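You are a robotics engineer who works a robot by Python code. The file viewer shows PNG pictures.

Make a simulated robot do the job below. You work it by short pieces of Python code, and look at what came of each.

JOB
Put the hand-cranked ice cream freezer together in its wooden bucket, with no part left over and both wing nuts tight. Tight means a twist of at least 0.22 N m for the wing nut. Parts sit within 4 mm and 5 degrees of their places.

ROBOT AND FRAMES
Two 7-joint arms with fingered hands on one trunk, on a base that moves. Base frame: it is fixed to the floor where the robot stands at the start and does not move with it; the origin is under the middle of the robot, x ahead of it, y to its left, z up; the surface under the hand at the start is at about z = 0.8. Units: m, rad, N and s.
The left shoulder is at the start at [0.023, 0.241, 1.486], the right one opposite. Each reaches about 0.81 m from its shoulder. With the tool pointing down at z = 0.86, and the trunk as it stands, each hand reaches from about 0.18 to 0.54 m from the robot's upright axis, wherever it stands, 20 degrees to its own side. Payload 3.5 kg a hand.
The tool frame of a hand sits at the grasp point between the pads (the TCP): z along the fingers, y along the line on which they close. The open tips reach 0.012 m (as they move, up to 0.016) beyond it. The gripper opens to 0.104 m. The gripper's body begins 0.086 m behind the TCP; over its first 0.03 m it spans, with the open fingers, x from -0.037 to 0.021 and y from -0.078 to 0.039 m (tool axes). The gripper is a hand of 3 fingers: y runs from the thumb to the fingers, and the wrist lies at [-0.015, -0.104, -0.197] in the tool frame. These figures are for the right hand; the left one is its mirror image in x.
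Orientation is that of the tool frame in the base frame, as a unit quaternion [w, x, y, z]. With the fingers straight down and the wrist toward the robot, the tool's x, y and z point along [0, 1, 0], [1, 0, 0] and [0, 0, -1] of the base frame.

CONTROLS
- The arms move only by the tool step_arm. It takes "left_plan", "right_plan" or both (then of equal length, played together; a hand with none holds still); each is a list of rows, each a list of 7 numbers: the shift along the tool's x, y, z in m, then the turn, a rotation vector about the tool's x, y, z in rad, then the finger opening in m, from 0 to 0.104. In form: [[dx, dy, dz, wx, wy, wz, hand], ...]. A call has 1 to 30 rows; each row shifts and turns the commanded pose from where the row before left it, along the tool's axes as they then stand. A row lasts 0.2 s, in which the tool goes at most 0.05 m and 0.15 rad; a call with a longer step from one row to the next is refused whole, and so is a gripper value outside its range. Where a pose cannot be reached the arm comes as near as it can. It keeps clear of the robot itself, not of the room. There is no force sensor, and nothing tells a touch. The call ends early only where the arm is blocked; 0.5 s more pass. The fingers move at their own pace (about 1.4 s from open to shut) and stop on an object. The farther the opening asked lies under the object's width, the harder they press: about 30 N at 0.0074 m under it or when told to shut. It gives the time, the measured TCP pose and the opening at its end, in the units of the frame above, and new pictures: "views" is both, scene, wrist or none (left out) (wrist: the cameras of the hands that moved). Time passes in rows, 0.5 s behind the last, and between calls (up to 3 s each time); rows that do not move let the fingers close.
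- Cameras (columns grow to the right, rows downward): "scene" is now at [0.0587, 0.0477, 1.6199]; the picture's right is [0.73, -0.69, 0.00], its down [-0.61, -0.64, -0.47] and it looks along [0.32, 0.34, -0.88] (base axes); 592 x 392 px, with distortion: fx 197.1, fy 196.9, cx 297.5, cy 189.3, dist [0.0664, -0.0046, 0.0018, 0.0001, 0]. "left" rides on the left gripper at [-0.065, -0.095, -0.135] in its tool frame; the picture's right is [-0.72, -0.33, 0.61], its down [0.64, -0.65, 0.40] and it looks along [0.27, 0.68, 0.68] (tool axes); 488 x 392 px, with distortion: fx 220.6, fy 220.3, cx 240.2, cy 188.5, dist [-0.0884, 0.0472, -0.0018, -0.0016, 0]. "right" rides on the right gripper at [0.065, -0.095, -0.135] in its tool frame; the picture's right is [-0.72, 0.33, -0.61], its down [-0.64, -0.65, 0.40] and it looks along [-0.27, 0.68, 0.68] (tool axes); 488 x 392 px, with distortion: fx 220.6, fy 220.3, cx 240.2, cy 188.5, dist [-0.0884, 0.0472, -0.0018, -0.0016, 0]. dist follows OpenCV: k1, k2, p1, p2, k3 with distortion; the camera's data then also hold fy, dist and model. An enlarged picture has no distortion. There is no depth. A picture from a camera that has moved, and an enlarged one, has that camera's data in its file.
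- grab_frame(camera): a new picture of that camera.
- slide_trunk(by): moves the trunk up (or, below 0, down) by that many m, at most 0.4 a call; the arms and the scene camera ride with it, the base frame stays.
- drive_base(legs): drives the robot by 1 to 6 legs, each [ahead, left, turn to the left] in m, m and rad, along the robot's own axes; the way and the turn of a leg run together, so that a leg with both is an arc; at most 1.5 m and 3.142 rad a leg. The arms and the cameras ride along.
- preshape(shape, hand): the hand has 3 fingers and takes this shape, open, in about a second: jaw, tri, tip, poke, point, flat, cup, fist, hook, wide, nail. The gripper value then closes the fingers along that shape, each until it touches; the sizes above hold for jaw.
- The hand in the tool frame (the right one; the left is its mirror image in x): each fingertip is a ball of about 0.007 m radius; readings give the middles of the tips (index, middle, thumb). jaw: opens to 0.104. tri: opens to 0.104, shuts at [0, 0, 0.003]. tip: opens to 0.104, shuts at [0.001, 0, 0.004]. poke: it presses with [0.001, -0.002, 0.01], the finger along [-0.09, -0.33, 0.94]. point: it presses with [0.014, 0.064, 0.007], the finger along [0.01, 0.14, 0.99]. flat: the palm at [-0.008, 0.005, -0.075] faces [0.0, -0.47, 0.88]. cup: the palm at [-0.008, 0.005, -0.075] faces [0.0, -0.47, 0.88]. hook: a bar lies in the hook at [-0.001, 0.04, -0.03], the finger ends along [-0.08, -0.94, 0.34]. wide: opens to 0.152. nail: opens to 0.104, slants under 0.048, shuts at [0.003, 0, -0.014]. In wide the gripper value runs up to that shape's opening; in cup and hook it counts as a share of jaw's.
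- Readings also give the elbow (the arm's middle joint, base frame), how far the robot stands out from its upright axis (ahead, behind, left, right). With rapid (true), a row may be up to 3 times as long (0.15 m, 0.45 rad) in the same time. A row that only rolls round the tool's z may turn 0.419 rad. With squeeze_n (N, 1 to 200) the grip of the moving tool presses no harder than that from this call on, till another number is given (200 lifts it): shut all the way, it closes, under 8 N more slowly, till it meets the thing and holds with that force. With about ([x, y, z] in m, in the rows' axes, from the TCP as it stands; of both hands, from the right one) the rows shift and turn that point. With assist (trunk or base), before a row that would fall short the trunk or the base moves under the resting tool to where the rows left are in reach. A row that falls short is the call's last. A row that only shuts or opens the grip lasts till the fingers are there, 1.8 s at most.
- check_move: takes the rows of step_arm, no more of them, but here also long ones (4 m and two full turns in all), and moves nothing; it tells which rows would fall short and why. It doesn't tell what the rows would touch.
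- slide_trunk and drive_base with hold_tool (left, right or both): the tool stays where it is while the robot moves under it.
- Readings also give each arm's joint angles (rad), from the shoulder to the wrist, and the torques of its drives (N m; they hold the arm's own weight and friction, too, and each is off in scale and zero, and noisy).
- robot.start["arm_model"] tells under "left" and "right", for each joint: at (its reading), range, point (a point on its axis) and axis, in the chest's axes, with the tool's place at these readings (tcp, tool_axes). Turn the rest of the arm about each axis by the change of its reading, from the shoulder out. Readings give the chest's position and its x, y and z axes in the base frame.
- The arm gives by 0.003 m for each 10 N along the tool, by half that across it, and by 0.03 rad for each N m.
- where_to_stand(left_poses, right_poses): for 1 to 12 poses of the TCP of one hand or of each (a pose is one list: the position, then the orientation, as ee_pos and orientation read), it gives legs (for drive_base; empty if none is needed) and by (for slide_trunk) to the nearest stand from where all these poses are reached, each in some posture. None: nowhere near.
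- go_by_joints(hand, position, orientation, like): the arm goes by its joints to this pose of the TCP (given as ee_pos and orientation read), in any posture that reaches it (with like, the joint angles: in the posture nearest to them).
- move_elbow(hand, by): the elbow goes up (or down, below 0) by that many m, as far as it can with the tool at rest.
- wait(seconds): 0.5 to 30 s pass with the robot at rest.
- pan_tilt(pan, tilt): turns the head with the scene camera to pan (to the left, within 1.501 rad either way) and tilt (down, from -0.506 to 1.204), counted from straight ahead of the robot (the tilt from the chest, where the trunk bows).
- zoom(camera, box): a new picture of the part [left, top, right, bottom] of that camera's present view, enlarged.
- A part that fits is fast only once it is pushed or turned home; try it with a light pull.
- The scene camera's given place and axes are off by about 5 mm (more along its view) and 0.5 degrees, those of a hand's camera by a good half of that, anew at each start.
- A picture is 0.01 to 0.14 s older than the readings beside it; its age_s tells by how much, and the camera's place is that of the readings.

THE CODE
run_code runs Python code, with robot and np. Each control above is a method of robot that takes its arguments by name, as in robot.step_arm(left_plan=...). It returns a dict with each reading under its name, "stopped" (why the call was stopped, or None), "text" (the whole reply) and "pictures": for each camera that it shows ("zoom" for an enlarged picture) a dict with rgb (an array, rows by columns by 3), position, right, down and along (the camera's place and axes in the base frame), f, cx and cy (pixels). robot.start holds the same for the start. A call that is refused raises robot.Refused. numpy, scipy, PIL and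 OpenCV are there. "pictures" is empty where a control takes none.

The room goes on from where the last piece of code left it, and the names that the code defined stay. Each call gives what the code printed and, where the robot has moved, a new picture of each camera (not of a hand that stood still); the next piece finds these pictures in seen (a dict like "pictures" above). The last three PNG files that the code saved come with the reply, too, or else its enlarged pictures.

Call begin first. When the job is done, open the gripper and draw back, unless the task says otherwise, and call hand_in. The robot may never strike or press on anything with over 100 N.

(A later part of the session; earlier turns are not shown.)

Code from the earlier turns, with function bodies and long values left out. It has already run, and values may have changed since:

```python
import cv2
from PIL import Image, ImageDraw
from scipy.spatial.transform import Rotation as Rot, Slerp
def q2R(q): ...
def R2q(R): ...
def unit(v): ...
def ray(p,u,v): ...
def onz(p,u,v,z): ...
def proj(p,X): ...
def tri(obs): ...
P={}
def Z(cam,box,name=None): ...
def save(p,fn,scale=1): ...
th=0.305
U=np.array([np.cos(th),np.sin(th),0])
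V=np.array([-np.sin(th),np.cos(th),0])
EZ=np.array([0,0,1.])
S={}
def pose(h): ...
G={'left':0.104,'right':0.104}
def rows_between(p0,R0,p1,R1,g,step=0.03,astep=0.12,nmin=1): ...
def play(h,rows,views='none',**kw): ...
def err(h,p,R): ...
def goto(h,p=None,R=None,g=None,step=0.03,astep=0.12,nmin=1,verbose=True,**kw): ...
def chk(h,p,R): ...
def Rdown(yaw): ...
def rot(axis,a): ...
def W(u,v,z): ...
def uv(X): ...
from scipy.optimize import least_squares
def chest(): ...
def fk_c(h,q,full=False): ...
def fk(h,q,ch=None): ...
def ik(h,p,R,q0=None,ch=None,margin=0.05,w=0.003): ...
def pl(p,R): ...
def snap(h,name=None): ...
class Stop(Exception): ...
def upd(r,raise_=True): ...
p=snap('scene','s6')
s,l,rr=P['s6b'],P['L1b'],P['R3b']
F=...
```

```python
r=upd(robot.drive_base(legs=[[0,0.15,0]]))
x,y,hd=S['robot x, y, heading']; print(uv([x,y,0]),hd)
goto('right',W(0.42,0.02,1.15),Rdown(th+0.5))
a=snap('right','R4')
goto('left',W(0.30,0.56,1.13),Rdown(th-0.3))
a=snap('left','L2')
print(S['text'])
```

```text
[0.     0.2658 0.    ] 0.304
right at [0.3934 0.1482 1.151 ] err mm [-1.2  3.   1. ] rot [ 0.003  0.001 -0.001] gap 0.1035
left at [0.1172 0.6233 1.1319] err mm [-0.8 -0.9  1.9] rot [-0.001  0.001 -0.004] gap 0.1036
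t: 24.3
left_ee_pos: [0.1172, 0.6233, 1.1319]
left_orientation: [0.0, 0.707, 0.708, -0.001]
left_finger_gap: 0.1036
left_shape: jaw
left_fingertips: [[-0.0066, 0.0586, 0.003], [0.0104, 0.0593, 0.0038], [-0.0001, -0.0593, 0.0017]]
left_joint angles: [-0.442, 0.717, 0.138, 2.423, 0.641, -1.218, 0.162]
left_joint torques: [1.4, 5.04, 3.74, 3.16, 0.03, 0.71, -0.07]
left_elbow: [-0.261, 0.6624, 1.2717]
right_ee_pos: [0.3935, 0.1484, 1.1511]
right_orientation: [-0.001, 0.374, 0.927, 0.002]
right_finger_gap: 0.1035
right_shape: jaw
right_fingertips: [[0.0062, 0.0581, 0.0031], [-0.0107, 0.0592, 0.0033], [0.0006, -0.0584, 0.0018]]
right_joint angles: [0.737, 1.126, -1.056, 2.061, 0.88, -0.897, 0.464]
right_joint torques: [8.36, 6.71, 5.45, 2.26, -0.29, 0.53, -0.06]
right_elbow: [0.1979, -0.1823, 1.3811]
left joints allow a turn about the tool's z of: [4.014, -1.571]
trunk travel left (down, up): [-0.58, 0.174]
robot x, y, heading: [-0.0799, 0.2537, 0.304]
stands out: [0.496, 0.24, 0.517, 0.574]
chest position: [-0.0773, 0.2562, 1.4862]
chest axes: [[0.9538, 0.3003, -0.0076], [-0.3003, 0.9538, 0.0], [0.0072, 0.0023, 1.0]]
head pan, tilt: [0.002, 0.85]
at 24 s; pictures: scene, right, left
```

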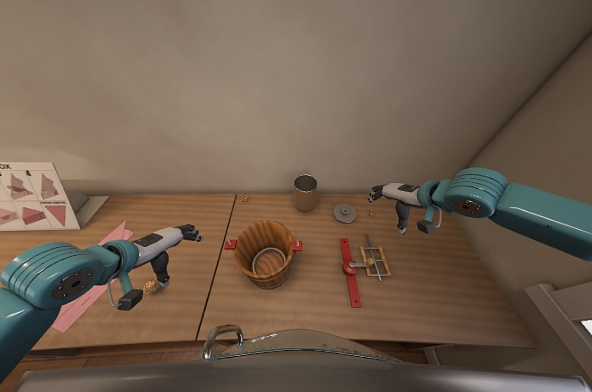

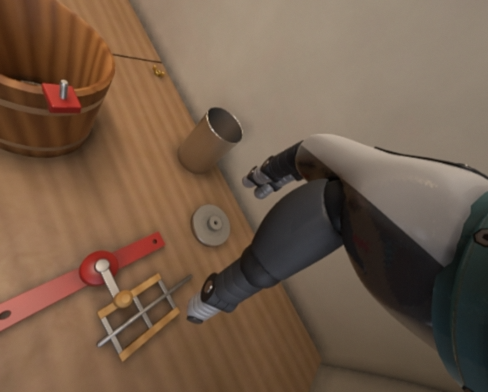

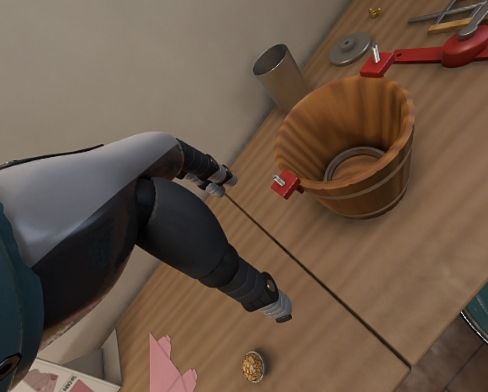

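```python
FE=dict(holeFar=W(0.505,0.062,0.806),holeNear=W(0.275,0.058,0.806),lid=W(0.657,0.038,0.832),nutR=W(0.66,-0.089,0.81),
 hub=W(0.388,0.062,0.856),studR=W(0.3955,0.27,1.032),studL=W(0.401,0.4986,1.032),nutL=W(0.752,0.554,0.81))
def zoom_at(cam,X,half=40,base=None):
    base=base or robot.grab_frame(camera=cam)['pictures'][cam]
    if (np.array(X)-base['position'])@base['along']<0.03: return None
    u,v=proj(base,X)[0]; H,Wd=base['rgb'].shape[:2]
    if not(4<u<Wd-4 and 4<v<H-4): return None
    hw=half; hh=half*H/Wd
    l=np.clip(u-hw,0,Wd-2*hw); t=np.clip(v-hh,0,H-2*hh)
    p=Z(cam,[l,t,l+2*hw,t+2*hh]); p['cam']=cam; return p
def rect(p,X,half=0.015,n=200,ax=None):
    # top-down patch: picture up = +U, right = -V
    a,b=ax or (-V,-U)
    g=(np.arange(n)-(n-1)/2)*2*half/n
    pts=np.array(X)+g[None,:,None]*a+g[:,None,None]*b
    m=proj(p,pts.reshape(-1,3)).reshape(n,n,2).astype(np.float32)
    return cv2.remap(np.array(p['rgb']).astype(np.uint8),m[...,0],m[...,1],cv2.INTER_CUBIC)
def mosaic(ims,labels,fn,cols=6):
    h=max(i.shape[0] for i in ims);w=max(i.shape[1] for i in ims); rows=(len(ims)+cols-1)//cols
    M=np.zeros((rows*(h+2),min(cols,len(ims))*(w+2),3),np.uint8)
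    for k,(im,l) in enumerate(zip(ims,labels)):
        im=im.copy(); cv2.putText(im,l,(3,12),cv2.FONT_HERSHEY_SIMPLEX,0.42,(255,255,0),1,cv2.LINE_AA)
        M[(k//cols)*(h+2):(k//cols)*(h+2)+im.shape[0],(k%cols)*(w+2):(k%cols)*(w+2)+im.shape[1]]=im
    Image.fromarray(M).save(fn)
OBS=[]
def collect(cam,tag):
    base=robot.grab_frame(camera=cam)['pictures'][cam]; base['cam']=cam; P[tag]=base
    for k,X in FE.items():
        p=zoom_at(cam,X,40 if cam!='scene' else 49,base)
        if p is not None: OBS.append(dict(view=tag,cam=cam,f=k,p=p))
def showobs(sel,fn):
    mosaic([rect(OBS[i]['p'],FE[OBS[i]['f']],0.02,160) for i in sel],['%d %s %s'%(i,OBS[i]['view'],OBS[i]['f']) for i in sel],fn,8)
collect('scene','cS0')
r=upd(robot.slide_trunk(by=-0.15)); print(S['chest position'],S['chest axes'],pose('left')[0],pose('right')[0],S['left_elbow'],S['right_elbow'])
robot.wait(seconds=0.5)
for c,t in(('scene','cS1'),('left','cL0'),('right','cR0')): collect(c,t)
showobs(range(len(OBS)),'a.png')
```

```text
[-0.063, 0.2607, 1.3352] [[0.9528, 0.3, -0.0474], [-0.3003, 0.9538, 0.0], [0.0452, 0.0142, 0.9989]] [0.1168 0.6253 0.9818] [0.3928 0.1485 1.    ] [-0.2631, 0.6838, 1.1452] [0.194, -0.184, 1.2038]
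at 27 s; pictures: scene, right, left, a.png
```

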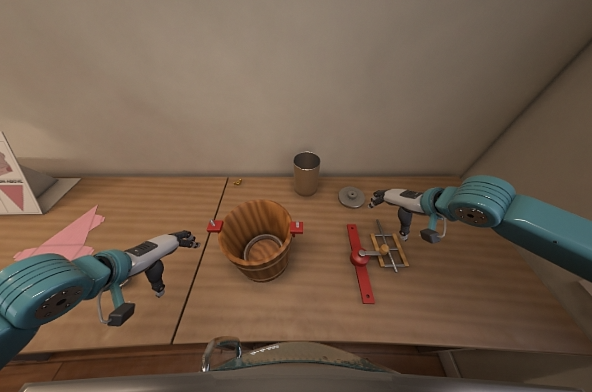

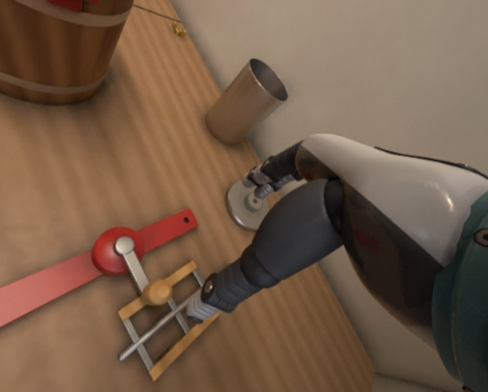

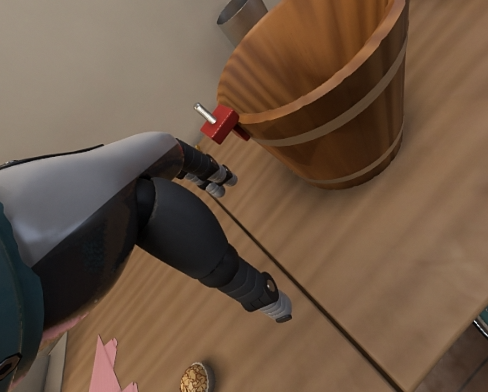

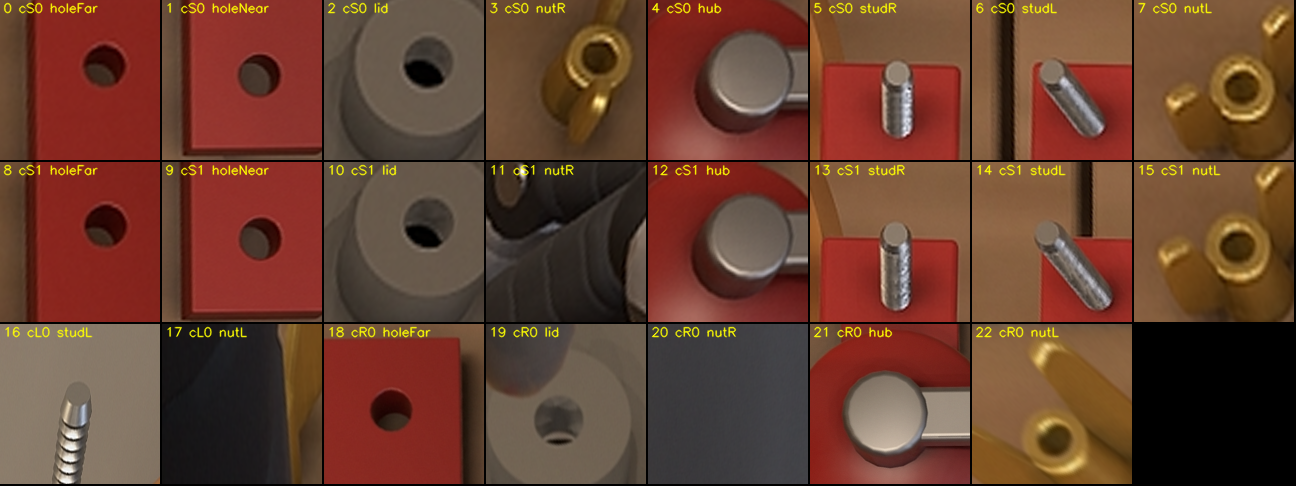

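```python
def go(h,p=None,R=None,g=None,fix=1,tol=0.0008,**kw):
    p0,R0=pose(h); p=p0 if p is None else np.array(p,float); R=R0 if R is None else R
    v=kw.pop('verbose',True)
    goto(h,p,R,g,verbose=False,**kw)
    for i in range(fix):
        e,a=err(h,p,R)
        if np.linalg.norm(e)<tol and np.linalg.norm(a)<0.006: break
        if np.linalg.norm(e)>0.012 or np.linalg.norm(a)>0.08: print('large error',e,a); break
        goto(h,p,R,g,verbose=False)
    e,a=err(h,p,R)
    if v: print(h,'uvz',uv(pose(h)[0]),'err mm',np.round(uv(e)*1000,1),'rot',np.round(a,3),'gap',S[h+'_finger_gap'],'elbow',uv(S[h+'_elbow']).round(2))
def safe(h,p,R):
    t=chk(h,p,R)['text']
    if not t.startswith('every row'): print(h,uv(p),t.split('\n')[0]); return False
    return True
n0=len(OBS)
go('left',W(0.30,0.56,1.13)); go('right',W(0.42,0.02,1.13))
for i,(u,v,z,yw) in enumerate([(0.42,0.02,1.13,0.5),(0.48,-0.06,1.03,1.15),(0.5,0.06,1.12,1.6),(0.36,0.16,1.15,0.7),(0.42,0.10,1.08,-0.1)]):
    if safe('right',W(u,v,z),Rdown(th+yw)):
        go('right',W(u,v,z),Rdown(th+yw),fix=0); upd(robot.wait(seconds=0.5)); collect('right','cR%d'%(i+1))
showobs(range(n0,len(OBS)),'a.png')
```

```text
large error [ 0.0012 -0.0009 -0.1269] [-0.0014  0.0014 -0.    ]
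left uvz [0.3009 0.5587 1.0031] err mm [   0.9   -1.3 -126.9] rot [-0.001  0.001 -0.   ] gap 0.1036 elbow [-0.04  0.74  1.15]
right uvz [0.4204 0.0227 1.1325] err mm [0.4 2.7 2.5] rot [0. 0. 0.] gap 0.1035 elbow [ 0.16 -0.24  1.24]
right uvz [0.4193 0.0206 1.1288] err mm [-0.7  0.6 -1.2] rot [-0.005 -0.002  0.001] gap 0.1035 elbow [ 0.15 -0.24  1.25]
right uvz [ 0.4776 -0.0607  1.03  ] err mm [-2.4 -0.7  0. ] rot [0.004 0.006 0.004] gap 0.1035 elbow [ 0.18 -0.21  1.21]
right uvz [0.5021 0.0607 1.12  ] err mm [2.1 0.7 0. ] rot [ 0.005 -0.003  0.001] gap 0.1035 elbow [ 0.27 -0.14  1.24]
right uvz [0.3593 0.1612 1.1508] err mm [-0.7  1.2  0.8] rot [-0.004 -0.001  0.   ] gap 0.1037 elbow [ 0.24 -0.16  1.22]
right uvz [0.4184 0.0981 1.0803] err mm [-1.6 -1.9  0.3] rot [ 0.005  0.003 -0.002] gap 0.1037 elbow [ 0.22 -0.15  1.18]
at 40 s; pictures: scene, right, left, a.png
```

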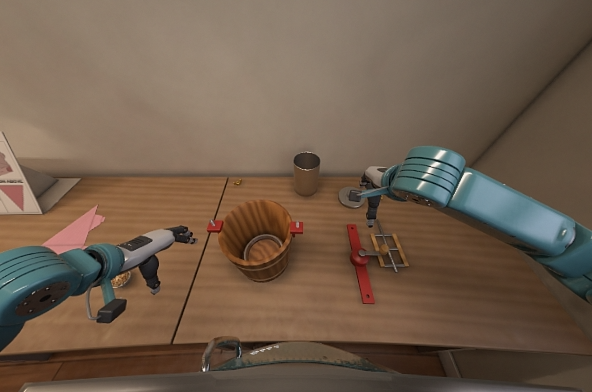

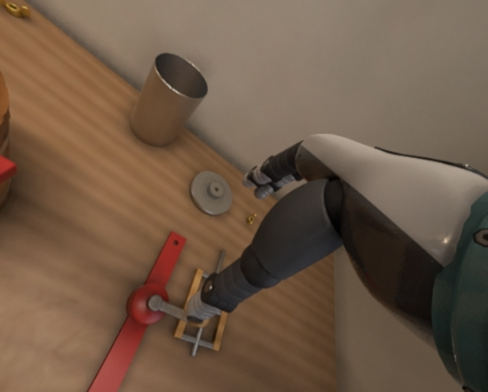

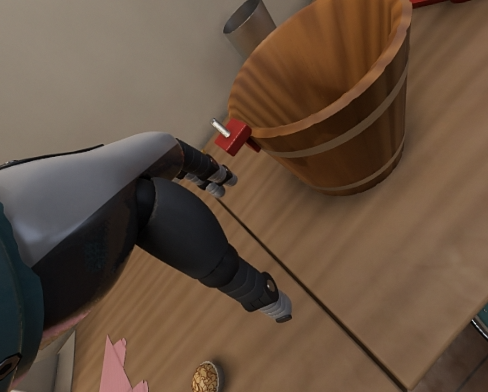

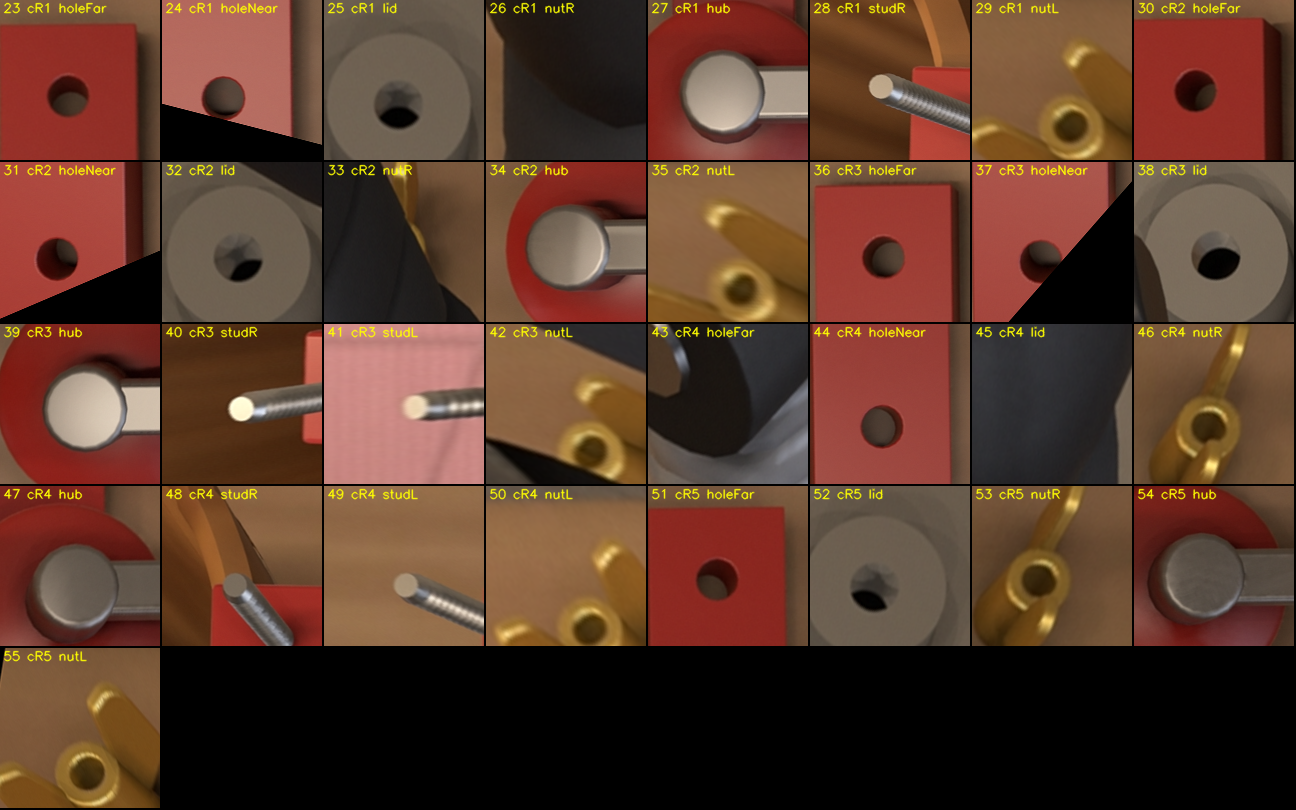

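```python
def play(h,rows,views='none',**kw):
    r=None
    for i in range(0,len(rows),30):
        r=upd(robot.step_arm(**{h+'_plan':rows[i:i+30]},views=views,**kw))
        sh=[k for k in r if 'short' in k]
        if sh:
            print([(k,r[k]) for k in sh]); raise Stop('short')
    return r
go('right',W(0.42,-0.05,1.10),Rdown(th+0.4),fix=0)
n0=len(OBS)
for w in (W(0.34,0.68,1.02),W(0.38,0.68,1.13)):
    if safe('left',w,Rdown(th-0.3)): go('left',w,Rdown(th-0.3),fix=0)
for i,(u,v,z,yw) in enumerate([(0.42,0.60,1.13,-0.5),(0.52,0.45,1.12,-1.3),(0.45,0.30,1.12,-0.7),(0.45,0.22,1.12,-0.1),(0.42,0.42,1.13,0.3)]):
    if safe('left',W(u,v,z),Rdown(th+yw)):
        go('left',W(u,v,z),Rdown(th+yw),fix=0); upd(robot.wait(seconds=0.5)); collect('left','cL%d'%(i+1))
showobs(range(n0,len(OBS)),'a.png')
```

```text
right uvz [ 0.4209 -0.0502  1.1003] err mm [ 0.9 -0.2  0.3] rot [-0.002 -0.004 -0.003] gap 0.1037 elbow [ 0.11 -0.27  1.29]
left uvz [0.34   0.683  1.0233] err mm [-0.   3.   3.3] rot [ 0.001  0.001 -0.002] gap 0.1036 elbow [-0.03  0.77  1.2 ]
left uvz [0.3793 0.6799 1.1273] err mm [-0.7 -0.1 -2.7] rot [ 0.003  0.003 -0.002] gap 0.1036 elbow [0.03 0.8  1.25]
left uvz [0.4212 0.5972 1.1306] err mm [ 1.2 -2.8  0.6] rot [-0.003  0.003  0.005] gap 0.1037 elbow [0.1 0.8 1.4]
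left uvz [0.5189 0.4527 1.1209] err mm [-1.1  2.7  0.9] rot [ 0.004 -0.005 -0.008] gap 0.1037 elbow [0.27 0.69 1.4 ]
left [0.45 0.3  1.12] left hand would fall short: row 3 (row 3: joint 1, 2 at its end (1 is at the shoulder); short by 0.036 m and 0.122 rad; another posture of the arm reaches the last pose; with assist the robot looks for a place from which the rows are in reach)
left [0.45 0.22 1.12] left hand would fall short: row 3, 4, 5 (row 3: joint 1, 2 at its end (1 is at the shoulder); short by 0.035 m and 0.175 rad; another posture of the arm reaches the last pose; with assist the robot looks for a place from which the rows are in reach)
left uvz [0.4198 0.4183 1.1303] err mm [-0.2 -1.7  0.3] rot [0.002 0.004 0.003] gap 0.1037 elbow [0.28 0.65 1.45]
at 52 s; pictures: scene, right, left, a.png
```

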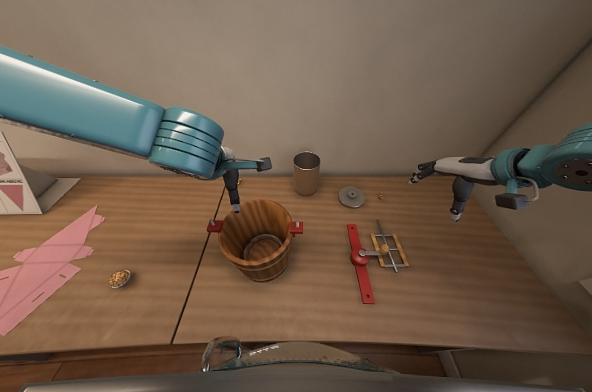

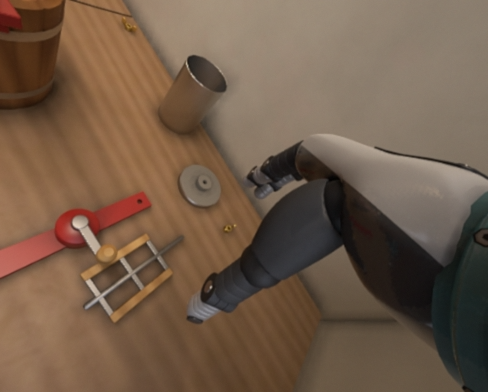

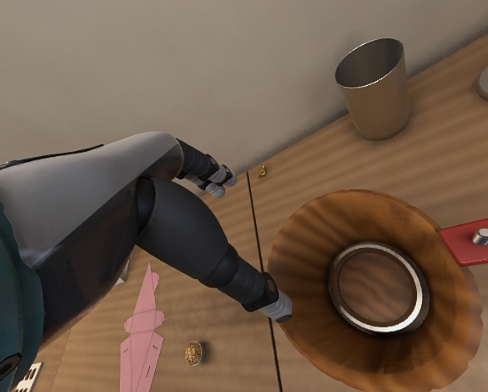

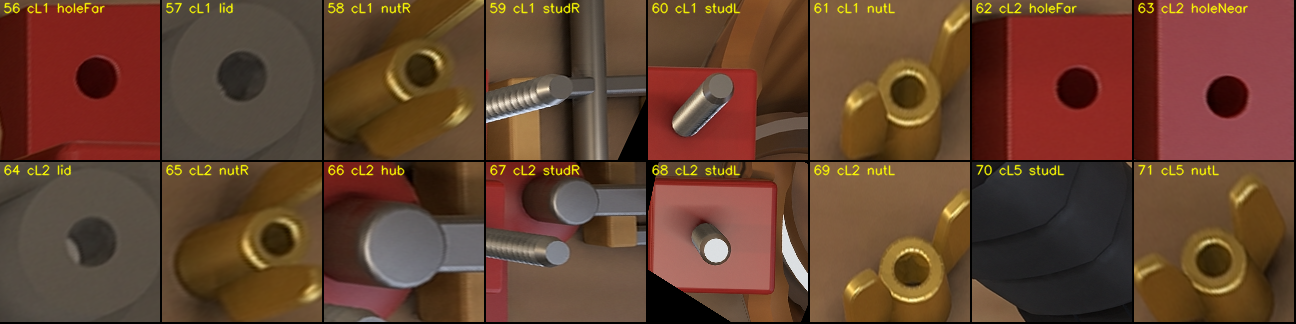

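```python
picks1={0:(104,66),1:(259,75),2:(428,61),3:(598,58),4:(750,71),5:(897,73),6:(1052,72),7:(1242,88),8:(105,226),9:(260,239),10:(429,222),12:(749,234),13:(896,236),14:(1047,234),15:(1238,246),16:(78,393),18:(391,411),19:(559,420),21:(885,413),22:(1054,439)}
picks2={23:(68,96),24:(223,98),25:(398,104),27:(723,92),28:(881,87),29:(1070,127),30:(1195,90),31:(57,259),32:(238,257),34:(568,248),35:(741,289),36:(884,257),37:(1041,261),38:(1216,255),39:(85,409),40:(241,409),41:(414,407),42:(591,451),44:(882,427),46:(1208,426),47:(77,586),48:(235,585),49:(406,585),50:(589,628),51:(717,580),52:(875,586),53:(1039,580),54:(1204,573),55:(87,773)}
picks3={56:(97,78),57:(242,76),58:(423,69),59:(560,87),60:(718,88),61:(908,91),62:(1077,88),63:(1227,96),64:(91,242),65:(277,240),66:(404,248),67:(557,253),68:(716,251),69:(912,268),71:(1213,260)}
def addpicks(pk):
    for i,(x,y) in pk.items():
        x%=162;y%=162; X=FE[OBS[i]['f']]-V*(x-79.5)*0.00025-U*(y-79.5)*0.00025
        OBS[i]['px']=proj(OBS[i]['p'],X)[0]
for pk in(picks1,picks2,picks3): addpicks(pk)
r=upd(robot.move_elbow(hand='left',by=-0.22)); print(uv(S['left_elbow']),S['left_joint angles'])
n0=len(OBS)
for i,(u,v,z,yw) in enumerate([(0.45,0.30,1.12,-0.4),(0.45,0.22,1.12,0.1),(0.38,0.45,1.14,-0.3)]):
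    if safe('left',W(u,v,z),Rdown(th+yw)):
        go('left',W(u,v,z),Rdown(th+yw),fix=0); upd(robot.wait(seconds=0.5)); collect('left','cL%d'%(i+6))
showobs(range(n0,len(OBS)),'a.png')
```

```text
[0.2828 0.6669 1.4188] [-1.154, 2.512, 1.143, 2.264, 1.061, -1.461, 1.991]
left [0.45 0.3  1.12] left hand would fall short: row 2, 3 (row 2: joint 1, 2 at its end (1 is at the shoulder); short by 0.042 m and 0.244 rad; another posture of the arm reaches the last pose; with assist the robot looks for a place from which the rows are in reach)
left [0.45 0.22 1.12] left hand would fall short: row 1, 2, 3 (row 1: joint 1, 2 at its end (1 is at the shoulder); short by 0.051 m and 0.052 rad; another posture of the arm reaches the last pose; with assist the robot looks for a place from which the rows are in reach)
left uvz [0.382  0.4493 1.1409] err mm [ 2.  -0.7  0.9] rot [ 0.003 -0.003 -0.004] gap 0.1037 elbow [0.2  0.74 1.43]
at 55 s; pictures: scene, left, a.png
```

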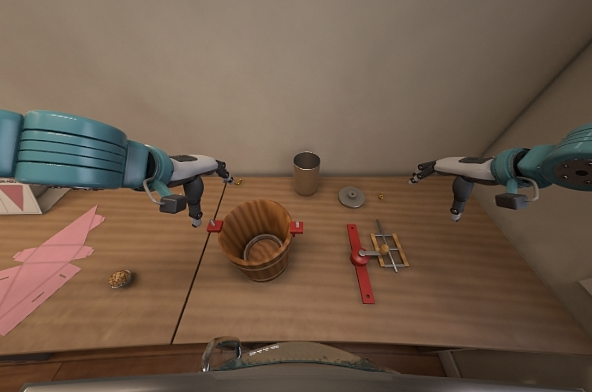

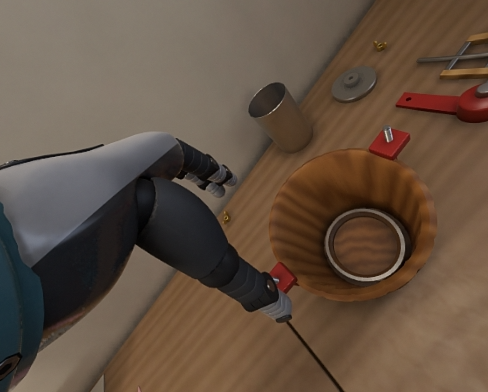

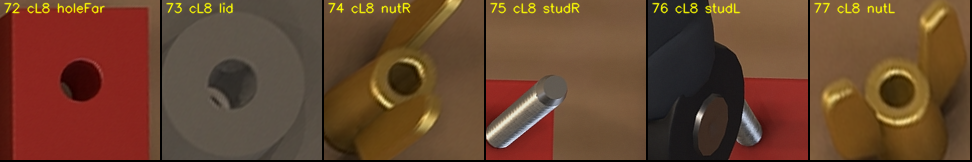

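```python
addpicks({72:(81,80),73:(232,84),74:(403,77),75:(553,89),77:(897,90)})
CORR={c:np.zeros(6) for c in('scene','left','right')}
def corr(p,c=None,extra=None):
    c=CORR[p['cam']] if c is None else c
    if extra is not None: c=c+extra
    Rc=np.stack([p['right'],p['down'],p['along']],1)
    u_,s_,vt=np.linalg.svd(Rc); Rc=u_@vt
    Rn=Rc@Rot.from_rotvec(c[3:]).as_matrix()
    q=dict(p); q['position']=np.array(p['position'])+Rc@c[:3]; q['right'],q['down'],q['along']=Rn.T; return q
good=[o for o in OBS if 'px' in o]; views=sorted({o['view'] for o in good}); fn=list(FE); cams=list(CORR)
def unpack(x): 
    return x[:18].reshape(3,6),x[18:18+3*len(fn)].reshape(-1,3),x[18+3*len(fn):].reshape(-1,6)
def res(x,raw=False):
    C,X,E=unpack(x); out=[]
    for o in good:
        q=corr(o['p'],C[cams.index(o['cam'])],E[views.index(o['view'])]); oo,d=ray(q,*o['px'])
        w=X[fn.index(o['f'])]-oo; e=w-d*(w@d); out.append(e/0.0003)
    if raw: return np.array(out)*0.3
    sig=np.array([[.005]*3+[.009]*3,[.003]*3+[.005]*3,[.003]*3+[.005]*3])
    return np.r_[np.ravel(out),np.ravel(C/sig),np.ravel(E/np.array([.0004]*3+[.0012]*3))]
x0=np.r_[np.zeros(18),np.ravel([FE[k] for k in fn]),np.zeros(6*len(views))]
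sol=least_squares(res,x0,x_scale=0.001)
C,X,E=unpack(sol.x); print(C*1000); print('rms mm',np.sqrt((res(sol.x,True)**2).sum(1).mean()))
cov=np.linalg.inv(sol.jac.T@sol.jac); sd=np.sqrt(np.diag(cov)); print('sd',(sd[:18]*1000).reshape(3,6))
for i,k in enumerate(fn): print(k,uv(X[i]),(sd[18+3*i:21+3*i]*1000).round(2))
for v,e in zip(views,E): print(v,(e*1000).round(2))
```

```text
[[-0.8276  0.2786  4.5362 -5.2505 -6.1605 -1.5976]
 [-1.3466 -0.6189  1.0684 -5.2608  6.1994 -5.4845]
 [ 1.4034  0.3728 -0.1532  5.3956  1.8607 -3.0288]]
rms mm 0.1904680264454952
sd [[0.9737 1.4903 1.6923 1.3762 1.5722 1.6507]
 [1.3386 1.0652 1.4158 1.4513 1.2491 1.4659]
 [1.2801 0.977  1.4043 1.3631 1.1693 1.3807]]
holeFar [0.5019 0.0649 0.812 ] [0.48 0.48 2.11]
holeNear [0.2734 0.061  0.8118] [0.58 0.58 2.1 ]
lid [0.6557 0.0407 0.8324] [0.59 0.58 2.14]
nutR [ 0.6578 -0.0851  0.8141] [0.82 0.76 2.21]
hub [0.3877 0.0628 0.8555] [0.48 0.48 2.08]
studR [0.3938 0.2726 1.0327] [0.41 0.41 2.  ]
studL [0.3985 0.501  1.033 ] [0.6  0.6  2.02]
nutL [0.7386 0.5502 0.8147] [0.86 0.89 2.23]
cL0 [ 0.05  0.17  0.07 -0.37  0.11 -0.03]
cL1 [ 0.24 -0.06  0.28  0.29  0.95  1.03]
cL2 [-0.09  0.02 -0.01 -0.25 -0.66 -0.58]
cL5 [-0.03  0.09  0.01 -0.52 -0.15  0.04]
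cL8 [-0.19 -0.24 -0.34  0.54  0.1  -0.78]
cR0 [-0.2  -0.03  0.34 -0.66 -1.09 -0.49]
cR1 [ 0.06  0.09 -0.28  1.42  0.12 -1.47]
cR2 [-0.12  0.2  -0.13 -1.03 -0.21  0.62]
cR3 [-0.13 -0.14  0.2  -0.    0.15 -0.61]
cR4 [ 0.51 -0.09  0.17  0.5   1.31  0.57]
cR5 [-0.09 -0.03 -0.3   0.09 -0.16  1.21]
cS0 [ 0.03  0.04  0.04  0.09  0.05 -0.05]
cS1 [-0.03 -0.03 -0.01 -0.18 -0.16  0.02]
at 55 s; pictures: none, as the robot has not moved
```

```python
for i,c in enumerate(cams): CORR[c]=C[i].copy()
for i,k in enumerate(fn): FE[k]=X[i].copy()
_Z=Z
def Z(cam,box,name=None):
    p=_Z(cam,box); p['cam']=cam; p=corr(p); p['done']=True
    if name: P[name]=p
    return p
def snap(cam,name=None):
    p=robot.grab_frame(camera=cam)['pictures'][cam]; p['cam']=cam; p=corr(p); p['done']=True
    if cam!='scene': p['tp'],p['tR']=pose(cam)
    if name: P[name]=p
    return p
def zoom_at(cam,X,half=40,base=None,name=None):
    base=base or snap(cam)
    if (np.array(X)-base['position'])@base['along']<0.02: return None
    u,v=proj(base,X)[0]; H,Wd=base['rgb'].shape[:2]
    if not(0<u<Wd and 0<v<H): return None
    hw=half; hh=half*H/Wd
    l=np.clip(u-hw,0,Wd-2*hw); t=np.clip(v-hh,0,H-2*hh)
    return Z(cam,[l,t,l+2*hw,t+2*hh],name)
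def circ(c,r,n=72,Rm=None):
    a=np.linspace(0,2*np.pi,n); pts=np.stack([r*np.cos(a),r*np.sin(a),0*a],1)
    return np.array(c)+(pts if Rm is None else pts@Rm.T)
def draw(p,curves=(),pts=(),scale=1):
    im=np.array(p['rgb']).astype(np.uint8).copy()
    if scale!=1: im=cv2.resize(im,None,fx=scale,fy=scale,interpolation=cv2.INTER_CUBIC)
    for c in curves:
        q=((proj(p,c)+0.5)*scale-0.5)
        cv2.polylines(im,[np.round(q*16).astype(np.int32)],False,(0,255,0),1,cv2.LINE_AA,4)
    for X_ in pts:
        q=((proj(p,X_)[0]+0.5)*scale-0.5); cv2.drawMarker(im,tuple(int(round(t)) for t in q),(0,255,255),cv2.MARKER_CROSS,9,1)
    return im
def hcat(ims,fn):
    h=max(i.shape[0] for i in ims); save(np.hstack([np.pad(i,((0,h-i.shape[0]),(0,3),(0,0))) for i in ims]),fn)
for c in cams: zoom_at(c,W(0.71,0.23,0.88),55,name='can_'+c)
hcat([P['can_'+c]['rgb'] for c in cams],'a.png')
```

```text
at 55 s; pictures: a.png
```

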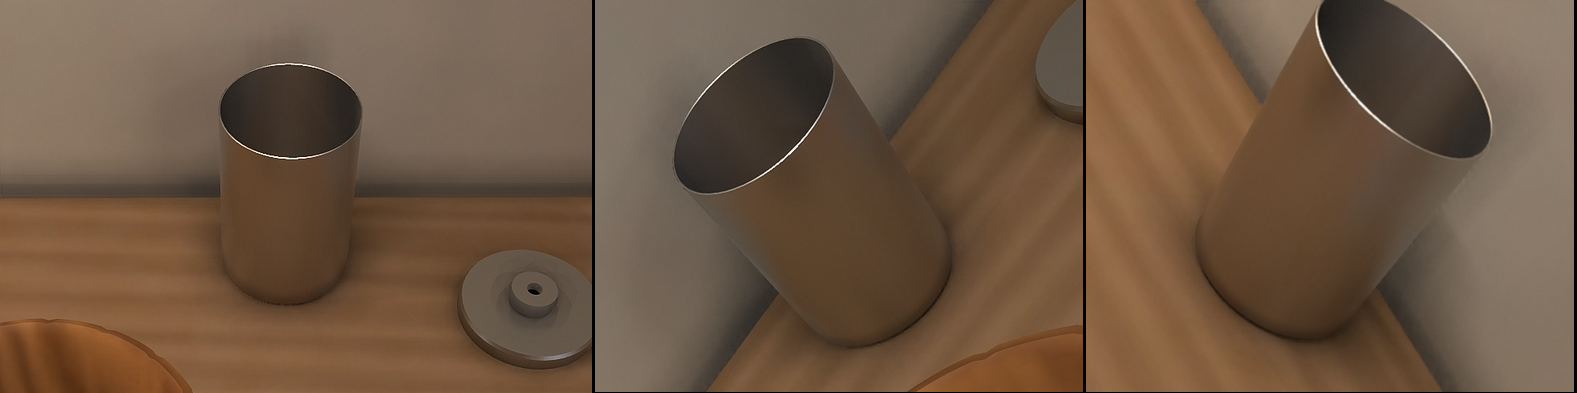

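```python
def fitcirc(obs,c0,r0,fixz=None,fixr=None):
    def f(x):
        out=[]
        z=x[2] if fixz is None else fixz; r=x[3] if fixr is None else fixr
        for p,pts in obs:
            for u,v in pts:
                Xp=onz(p,u,v,z); out.append(np.linalg.norm(Xp[:2]-x[:2])-r)
        return np.r_[out,1e-6*(x[2]-c0[2]),1e-6*(x[3]-r0)]
    s=least_squares(f,np.r_[c0,r0],x_scale=0.001); x=s.x
    if fixz is not None: x[2]=fixz
    if fixr is not None: x[3]=fixr
    return x[:3],x[3],np.sqrt(np.mean(s.fun**2))
o1,o2=595,1086
c,r_,e=fitcirc([(P['can_scene'],[(219.5,110),(290,63.5),(362,111),(291,158.5)]),(P['can_left'],[(674-o1,162),(800-o1,37),(834-o1,68),(708-o1,194),(780-o1,163)]),(P['can_right'],[(1315-o2,20),(1460-o2,159.5),(1492-o2,126),(1360-o2,104)])],W(0.71,0.23,0.95),0.045)
print(uv(c),r_,e); CAN=c.copy(); RC=r_
ims=[draw(P['can_'+k],[circ(c,r_),circ([c[0],c[1],0.8],r_)]) for k in cams]; hcat(ims,'a.png')
BC=(FE['studR']+FE['studL'])/2; print(uv(BC),np.linalg.norm(FE['studR']-FE['studL']),np.linalg.norm(FE['holeFar']-FE['holeNear']))
ims=[]
for k in ('scene','left'):
    p=zoom_at(k,[BC[0],BC[1],0.9],65 if k=='scene' else 115,name='bk_'+k); ims.append(draw(p,[circ([BC[0],BC[1],0.98],0.1),circ([BC[0],BC[1],0.83],0.055)],scale=1.5))
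hcat(ims,'b.png')
```

```text
[0.7139 0.2376 0.9671] 0.05267382899648228 0.000697578215887393
[0.3962 0.3868 1.0329] 0.2284550643783814 0.22854225696011943
at 55 s; pictures: a.png, b.png
```

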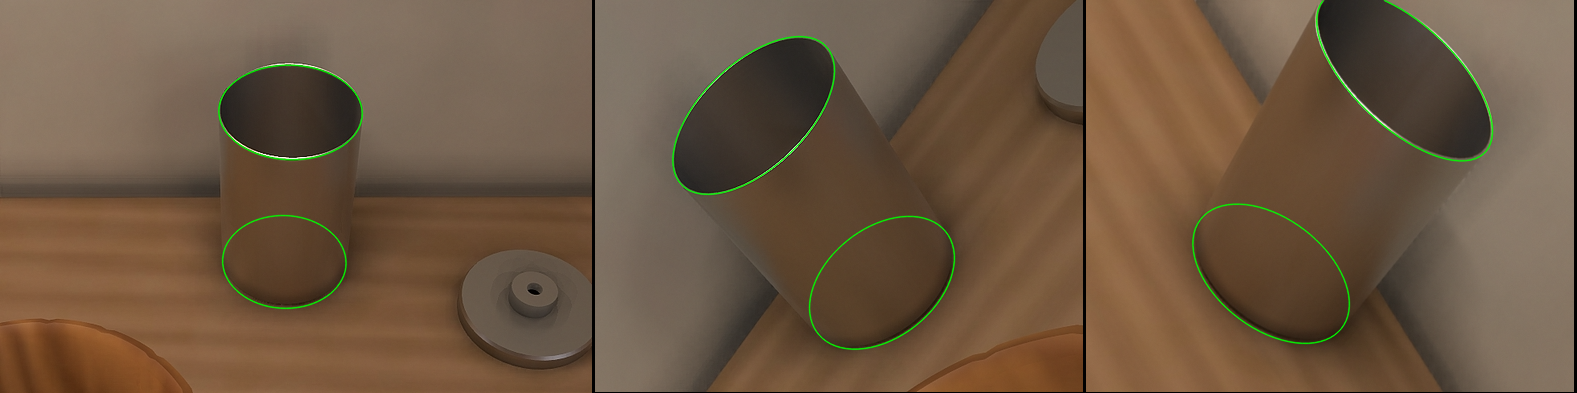

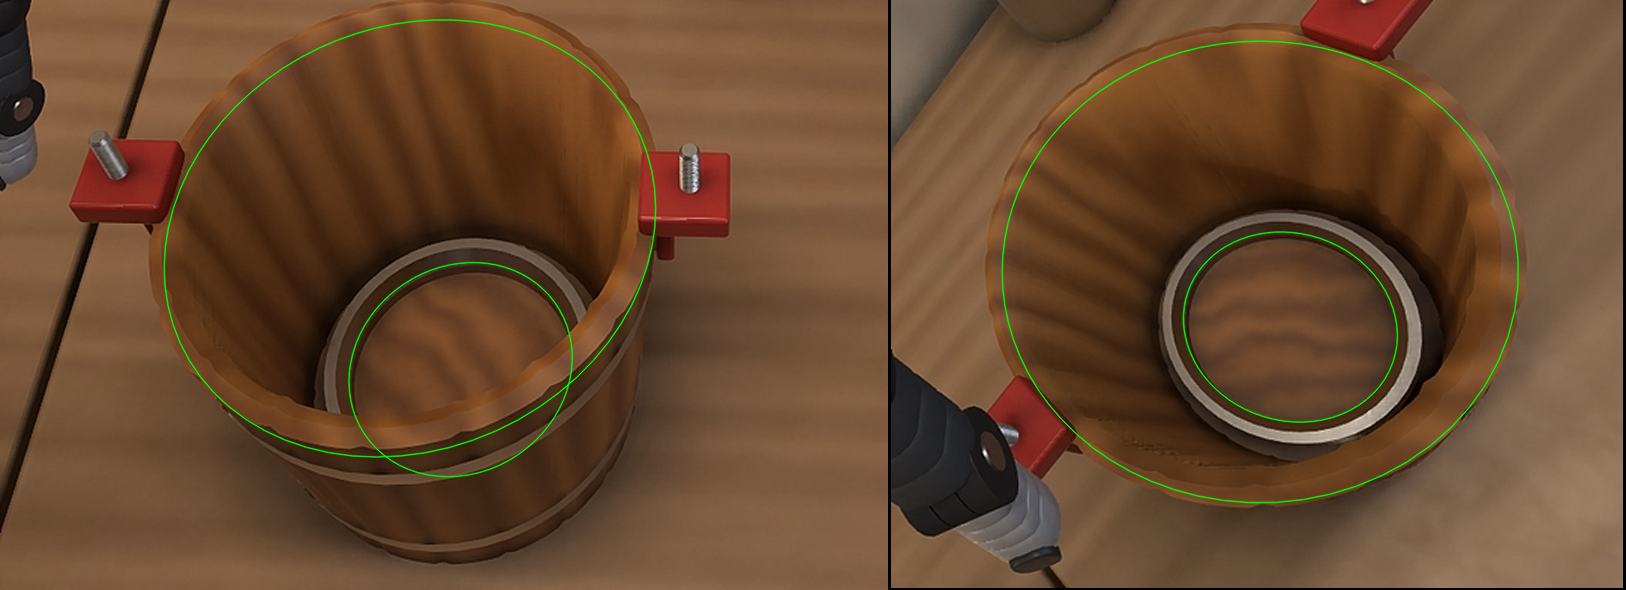

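```python
def sc(pts,ox=0,s=1.5): return [((x-ox+0.5)/s-0.5,(y+0.5)/s-0.5) for x,y in pts]
ps,pl_=P['bk_scene'],P['bk_left']
c,r_,e=fitcirc([(ps,sc([(150,260),(270,40),(560,35),(230,395),(380,448),(560,385)])),(pl_,sc([(987,270),(1260,22),(1525,260),(1250,506),(1450,430),(1090,65)],891))],[BC[0],BC[1],0.98],0.1); print('rim outer',uv(c),r_,e)
c,r_,e=fitcirc([(ps,sc([(173,260),(380,425),(250,385),(540,368)])),(pl_,sc([(1500,260),(1260,483),(1440,405)],891))],[BC[0],BC[1],0.98],0.1); print('rim inner',uv(c),r_,e)
c,r_,e=fitcirc([(ps,sc([(334,390),(475,248),(380,285),(560,280)])),(pl_,sc([(1172,320),(1285,222),(1408,335),(1300,429)],891))],[BC[0],BC[1],0.83],0.06); print('ring top inner',uv(c),r_,e)
c,r_,e=fitcirc([(ps,sc([(355,385),(475,272),(400,297),(545,298)])),(pl_,sc([(1189,320),(1285,239)],891))],[BC[0],BC[1],0.81],0.055); print('ring floor',uv(c),r_,e)
go('right',W(0.42,-0.0,1.12),Rdown(th+1.4),fix=0)
upd(robot.preshape(shape='wide',hand='right')); G['right']=0.152; print(S['right_fingertips'],S['right_finger_gap'])
def handview(cam,h,half=0.11,n=440,zc=-0.05,xoff=0):
    tp,tR=pose(h); cpt=tp+tR@np.array([xoff,0,zc])
    base=snap(cam); d=np.linalg.norm(cpt-base['position'])
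    p=zoom_at(cam,cpt,min(240,half*1.3*base['f']/d*1.25),base)
    im=rect(p,cpt,half,n,ax=(tR[:,1],tR[:,2]))
    for k in np.arange(-0.2,0.2,0.02):
        for isy in(0,1):
            q=int(round(((k-(0 if isy else zc))/half*0.5+0.5)*n))
            if 0<=q<n:
                col=(0,255,0) if abs(k)<1e-6 else (0,120,120)
                cv2.line(im,(q,0) if isy else (0,q),(q,n) if isy else (n,q),col,1)
    return im
ims=[handview('scene','right')]
go('right',g=0.105,nmin=1,fix=0); print(S['right_fingertips'],S['right_finger_gap'])
ims.append(handview('scene','right')); hcat(ims,'a.png')
```

```text
rim outer [0.3951 0.3864 0.9976] 0.10098281082328452 0.0020628468993289417
rim inner [0.3915 0.3855 0.9996] 0.09118072437221417 0.0007164885814057085
ring top inner [0.3978 0.3866 0.8311] 0.061081762235627265 0.0009294974734358095
ring floor [0.3974 0.3871 0.8196] 0.05370435535540821 0.0004080491444735433
right uvz [ 0.4209 -0.0011  1.1201] err mm [ 0.9 -1.1  0.1] rot [ 0.002 -0.002  0.006] gap 0.1037 elbow [ 0.18 -0.23  1.25]
[[0.0057, 0.0832, -0.0141], [-0.0114, 0.0819, -0.0123], [0.0022, -0.0827, -0.0151]] 0.1508
right uvz [ 0.4211 -0.0012  1.1199] err mm [0. 0. 0.] rot [0. 0. 0.] gap 0.105 elbow [ 0.18 -0.23  1.25]
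[[0.0058, 0.0523, 0.005], [-0.0104, 0.0573, 0.0037], [0.0003, -0.055, 0.0019]] 0.105
at 60 s; pictures: scene, right, a.png
```

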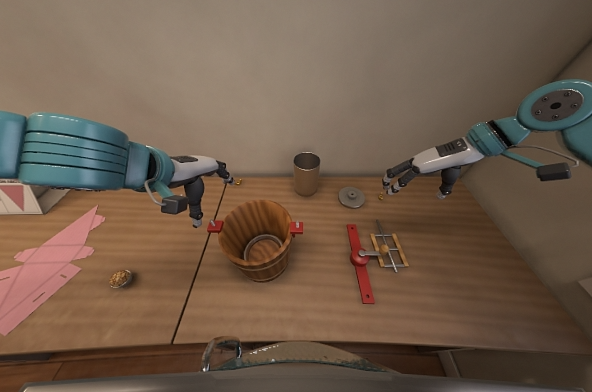

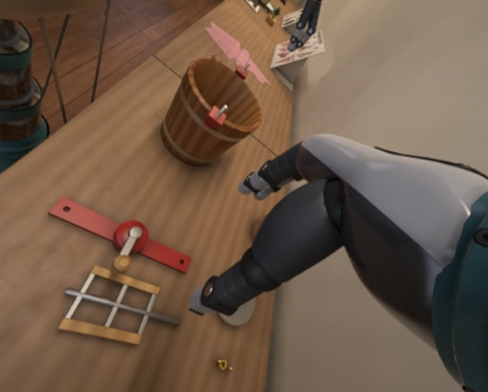

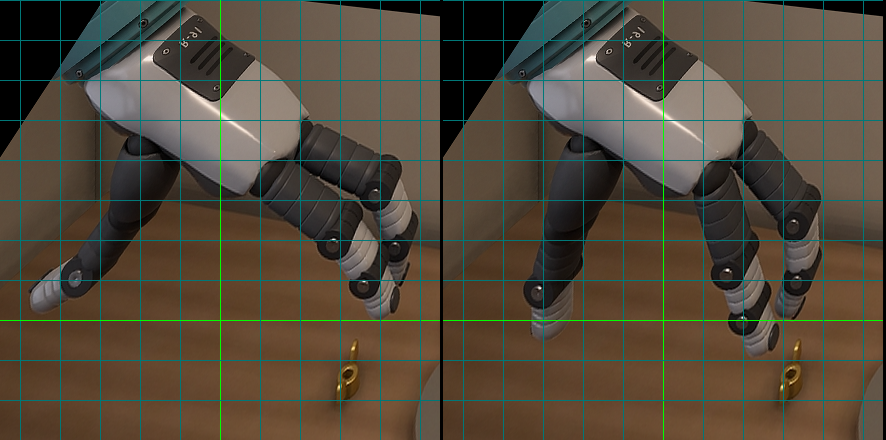

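```python
a=snap('right','rod1')
go('right',W(0.36,-0.02,1.08),Rdown(th+2.0),g=0.13,fix=0); upd(robot.wait(seconds=0.5))
b=snap('right','rod2')
x,y,hd=S['robot x, y, heading']
cur=[circ([x,y,0.8],0.15),circ([x,y,0.8],0.10),np.array([[x,y,0.3],[x,y,0.6],[x,y,0.8],[x,y,1.0]]),np.array([W(0.175,v,0.8) for v in np.linspace(-0.1,0.6,15)])]
hcat([draw(b,cur,scale=2)],'a.png')
print(S['text'])
```

```text
right uvz [ 0.3587 -0.0201  1.0793] err mm [-1.3 -0.1 -0.7] rot [ 0.001  0.003 -0.002] gap 0.1294 elbow [ 0.17 -0.23  1.24]
t: 62.1
left_ee_pos: [0.2297, 0.5437, 1.1408]
left_orientation: [0.0, 0.706, 0.708, 0.001]
left_finger_gap: 0.1037
left_shape: jaw
left_fingertips: [[-0.0066, 0.0586, 0.003], [0.0104, 0.0593, 0.0038], [-0.0001, -0.0593, 0.0017]]
left_joint angles: [-0.866, 2.183, 0.843, 2.463, 0.988, -0.96, 1.389]
left_joint torques: [8.36, 3.25, 5.07, -1.23, -0.49, 0.18, -0.02]
left_elbow: [-0.0316, 0.7684, 1.4401]
right_ee_pos: [0.3482, 0.0887, 1.0793]
right_orientation: [-0.001, -0.358, 0.934, 0.002]
right_finger_gap: 0.1294
right_shape: wide
right_fingertips: [[0.0062, 0.0712, -0.0046], [-0.0114, 0.0723, -0.0038], [-0.0005, -0.0716, -0.0055]]
right_joint angles: [0.857, 1.082, -0.777, 1.792, 1.911, -1.625, -1.377]
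right_joint torques: [8.68, 7.74, 5.39, 1.86, 0.38, -0.01, -0.06]
right_elbow: [0.229, -0.1672, 1.243]
trunk travel left (down, up): [-0.43, 0.324]
robot x, y, heading: [-0.0799, 0.2537, 0.304]
stands out: [0.472, 0.24, 0.547, 0.572]
chest position: [-0.0634, 0.2593, 1.3363]
chest axes: [[0.9528, 0.3, -0.0467], [-0.3003, 0.9539, 0.0], [0.0446, 0.014, 0.9989]]
head pan, tilt: [0.002, 0.85]
at 62 s; pictures: scene, right, a.png
```

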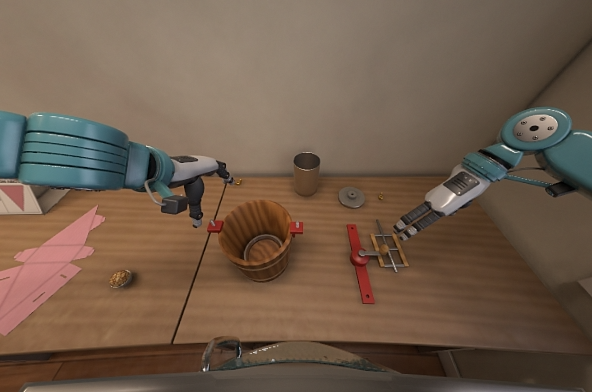

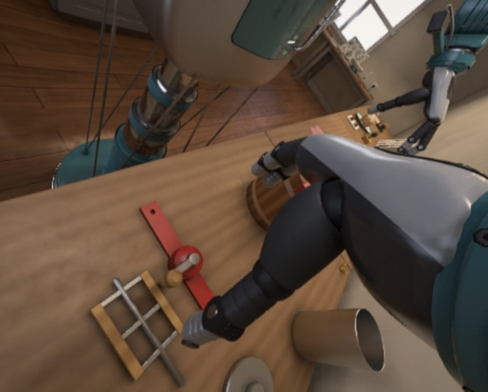

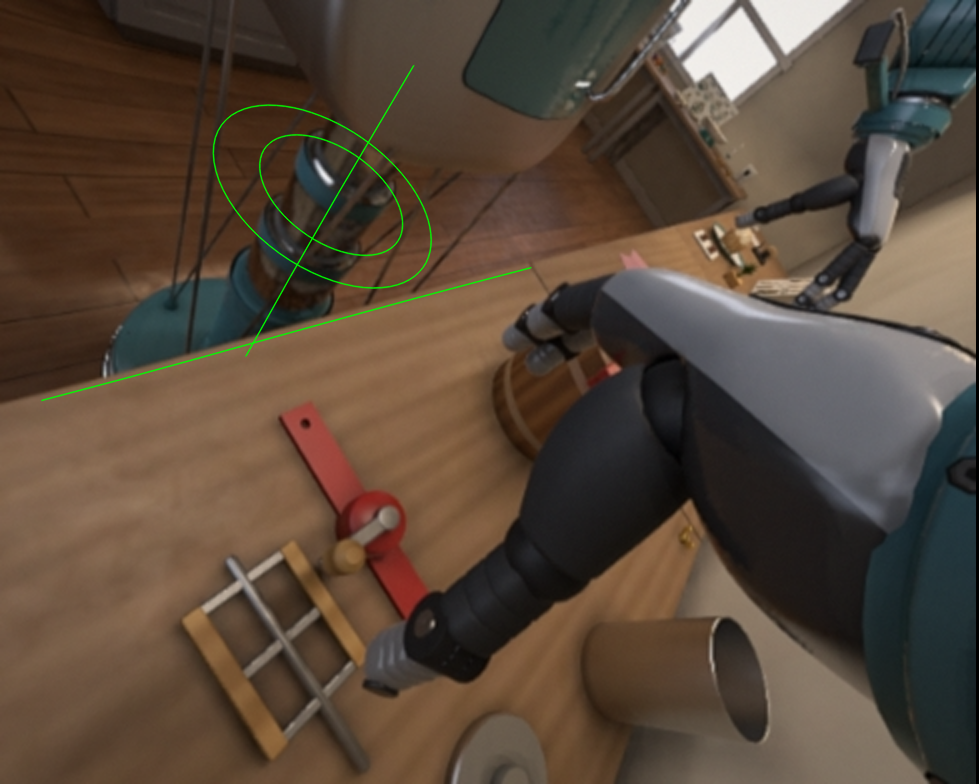

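```python
b=P['rod2']; x,y,hd=S['robot x, y, heading']; Rb=rot(EZ,hd); O=np.array([x,y,0])
def plane(p,a,c,mirror=False):
    o,d1=ray(p,a[0]/2,a[1]/2);_,d2=ray(p,c[0]/2,c[1]/2); o=Rb.T@(o-O); n=unit(Rb.T@np.cross(d1,d2))
    if mirror: o=o*[1,-1,1]; n=n*[1,-1,1]
    return n,n@o
rods={'A':((215,0),(175,305)),'B':((235,0),(190,355))}; rodsL={'C':((460,172),(410,215)),'D':((517,175),(440,258))}
for k,v in rods.items():
    for k2,v2 in rodsL.items():
        n1,d1=plane(b,*v);n2,d2=plane(b,*v2,mirror=True)
        print(k,k2,[np.linalg.solve([n1,n2,[0,0,1]],[d1,d2,z]) for z in (0.3,0.8,1.0)])
```

```text
A C [array([-0.0476, -0.1299,  0.3   ]), array([ 0.0068, -0.1913,  0.8   ]), array([ 0.0286, -0.2158,  1.    ])]
A D [array([ 0.0923, -0.2061,  0.3   ]), array([ 0.0757, -0.2288,  0.8   ]), array([ 0.0691, -0.2379,  1.    ])]
B C [array([-0.0329, -0.0973,  0.3   ]), array([ 0.0143, -0.1746,  0.8   ]), array([ 0.0332, -0.2055,  1.    ])]
B D [array([ 0.1057, -0.1749,  0.3   ]), array([ 0.0826, -0.2128,  0.8   ]), array([ 0.0734, -0.228 ,  1.    ])]
at 62 s; pictures: none, as the robot has not moved
```

```python
if safe('right',W(0.42,0.0,1.10),Rdown(th+0.9)): go('right',W(0.42,0.0,1.10),Rdown(th+0.9),fix=0)
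tgt=W(0.45,0.70,1.12); Rt=Rdown(th)
if safe('left',tgt,Rt): go('left',tgt,Rt,fix=0)
print(S['left_joint angles'])
r=upd(robot.move_elbow(hand='left',by=-0.25)); print(uv(S['left_elbow']),S['left_joint angles'])
```

```text
right uvz [0.4212 0.0006 1.1017] err mm [1.2 0.6 1.7] rot [-0.001 -0.004 -0.   ] gap 0.1294 elbow [ 0.14 -0.25  1.26]
left uvz [0.4475 0.6999 1.1197] err mm [-2.5 -0.1 -0.3] rot [-0.008  0.006 -0.004] gap 0.1037 elbow [0.08 0.8  1.35]
[-0.632, 1.658, 0.567, 1.955, 1.267, -0.873, 0.572]
[0.0826 0.8071 1.3474] [-0.621, 1.653, 0.576, 1.962, 1.272, -0.89, 0.567]
at 68 s; pictures: scene, right, left
```

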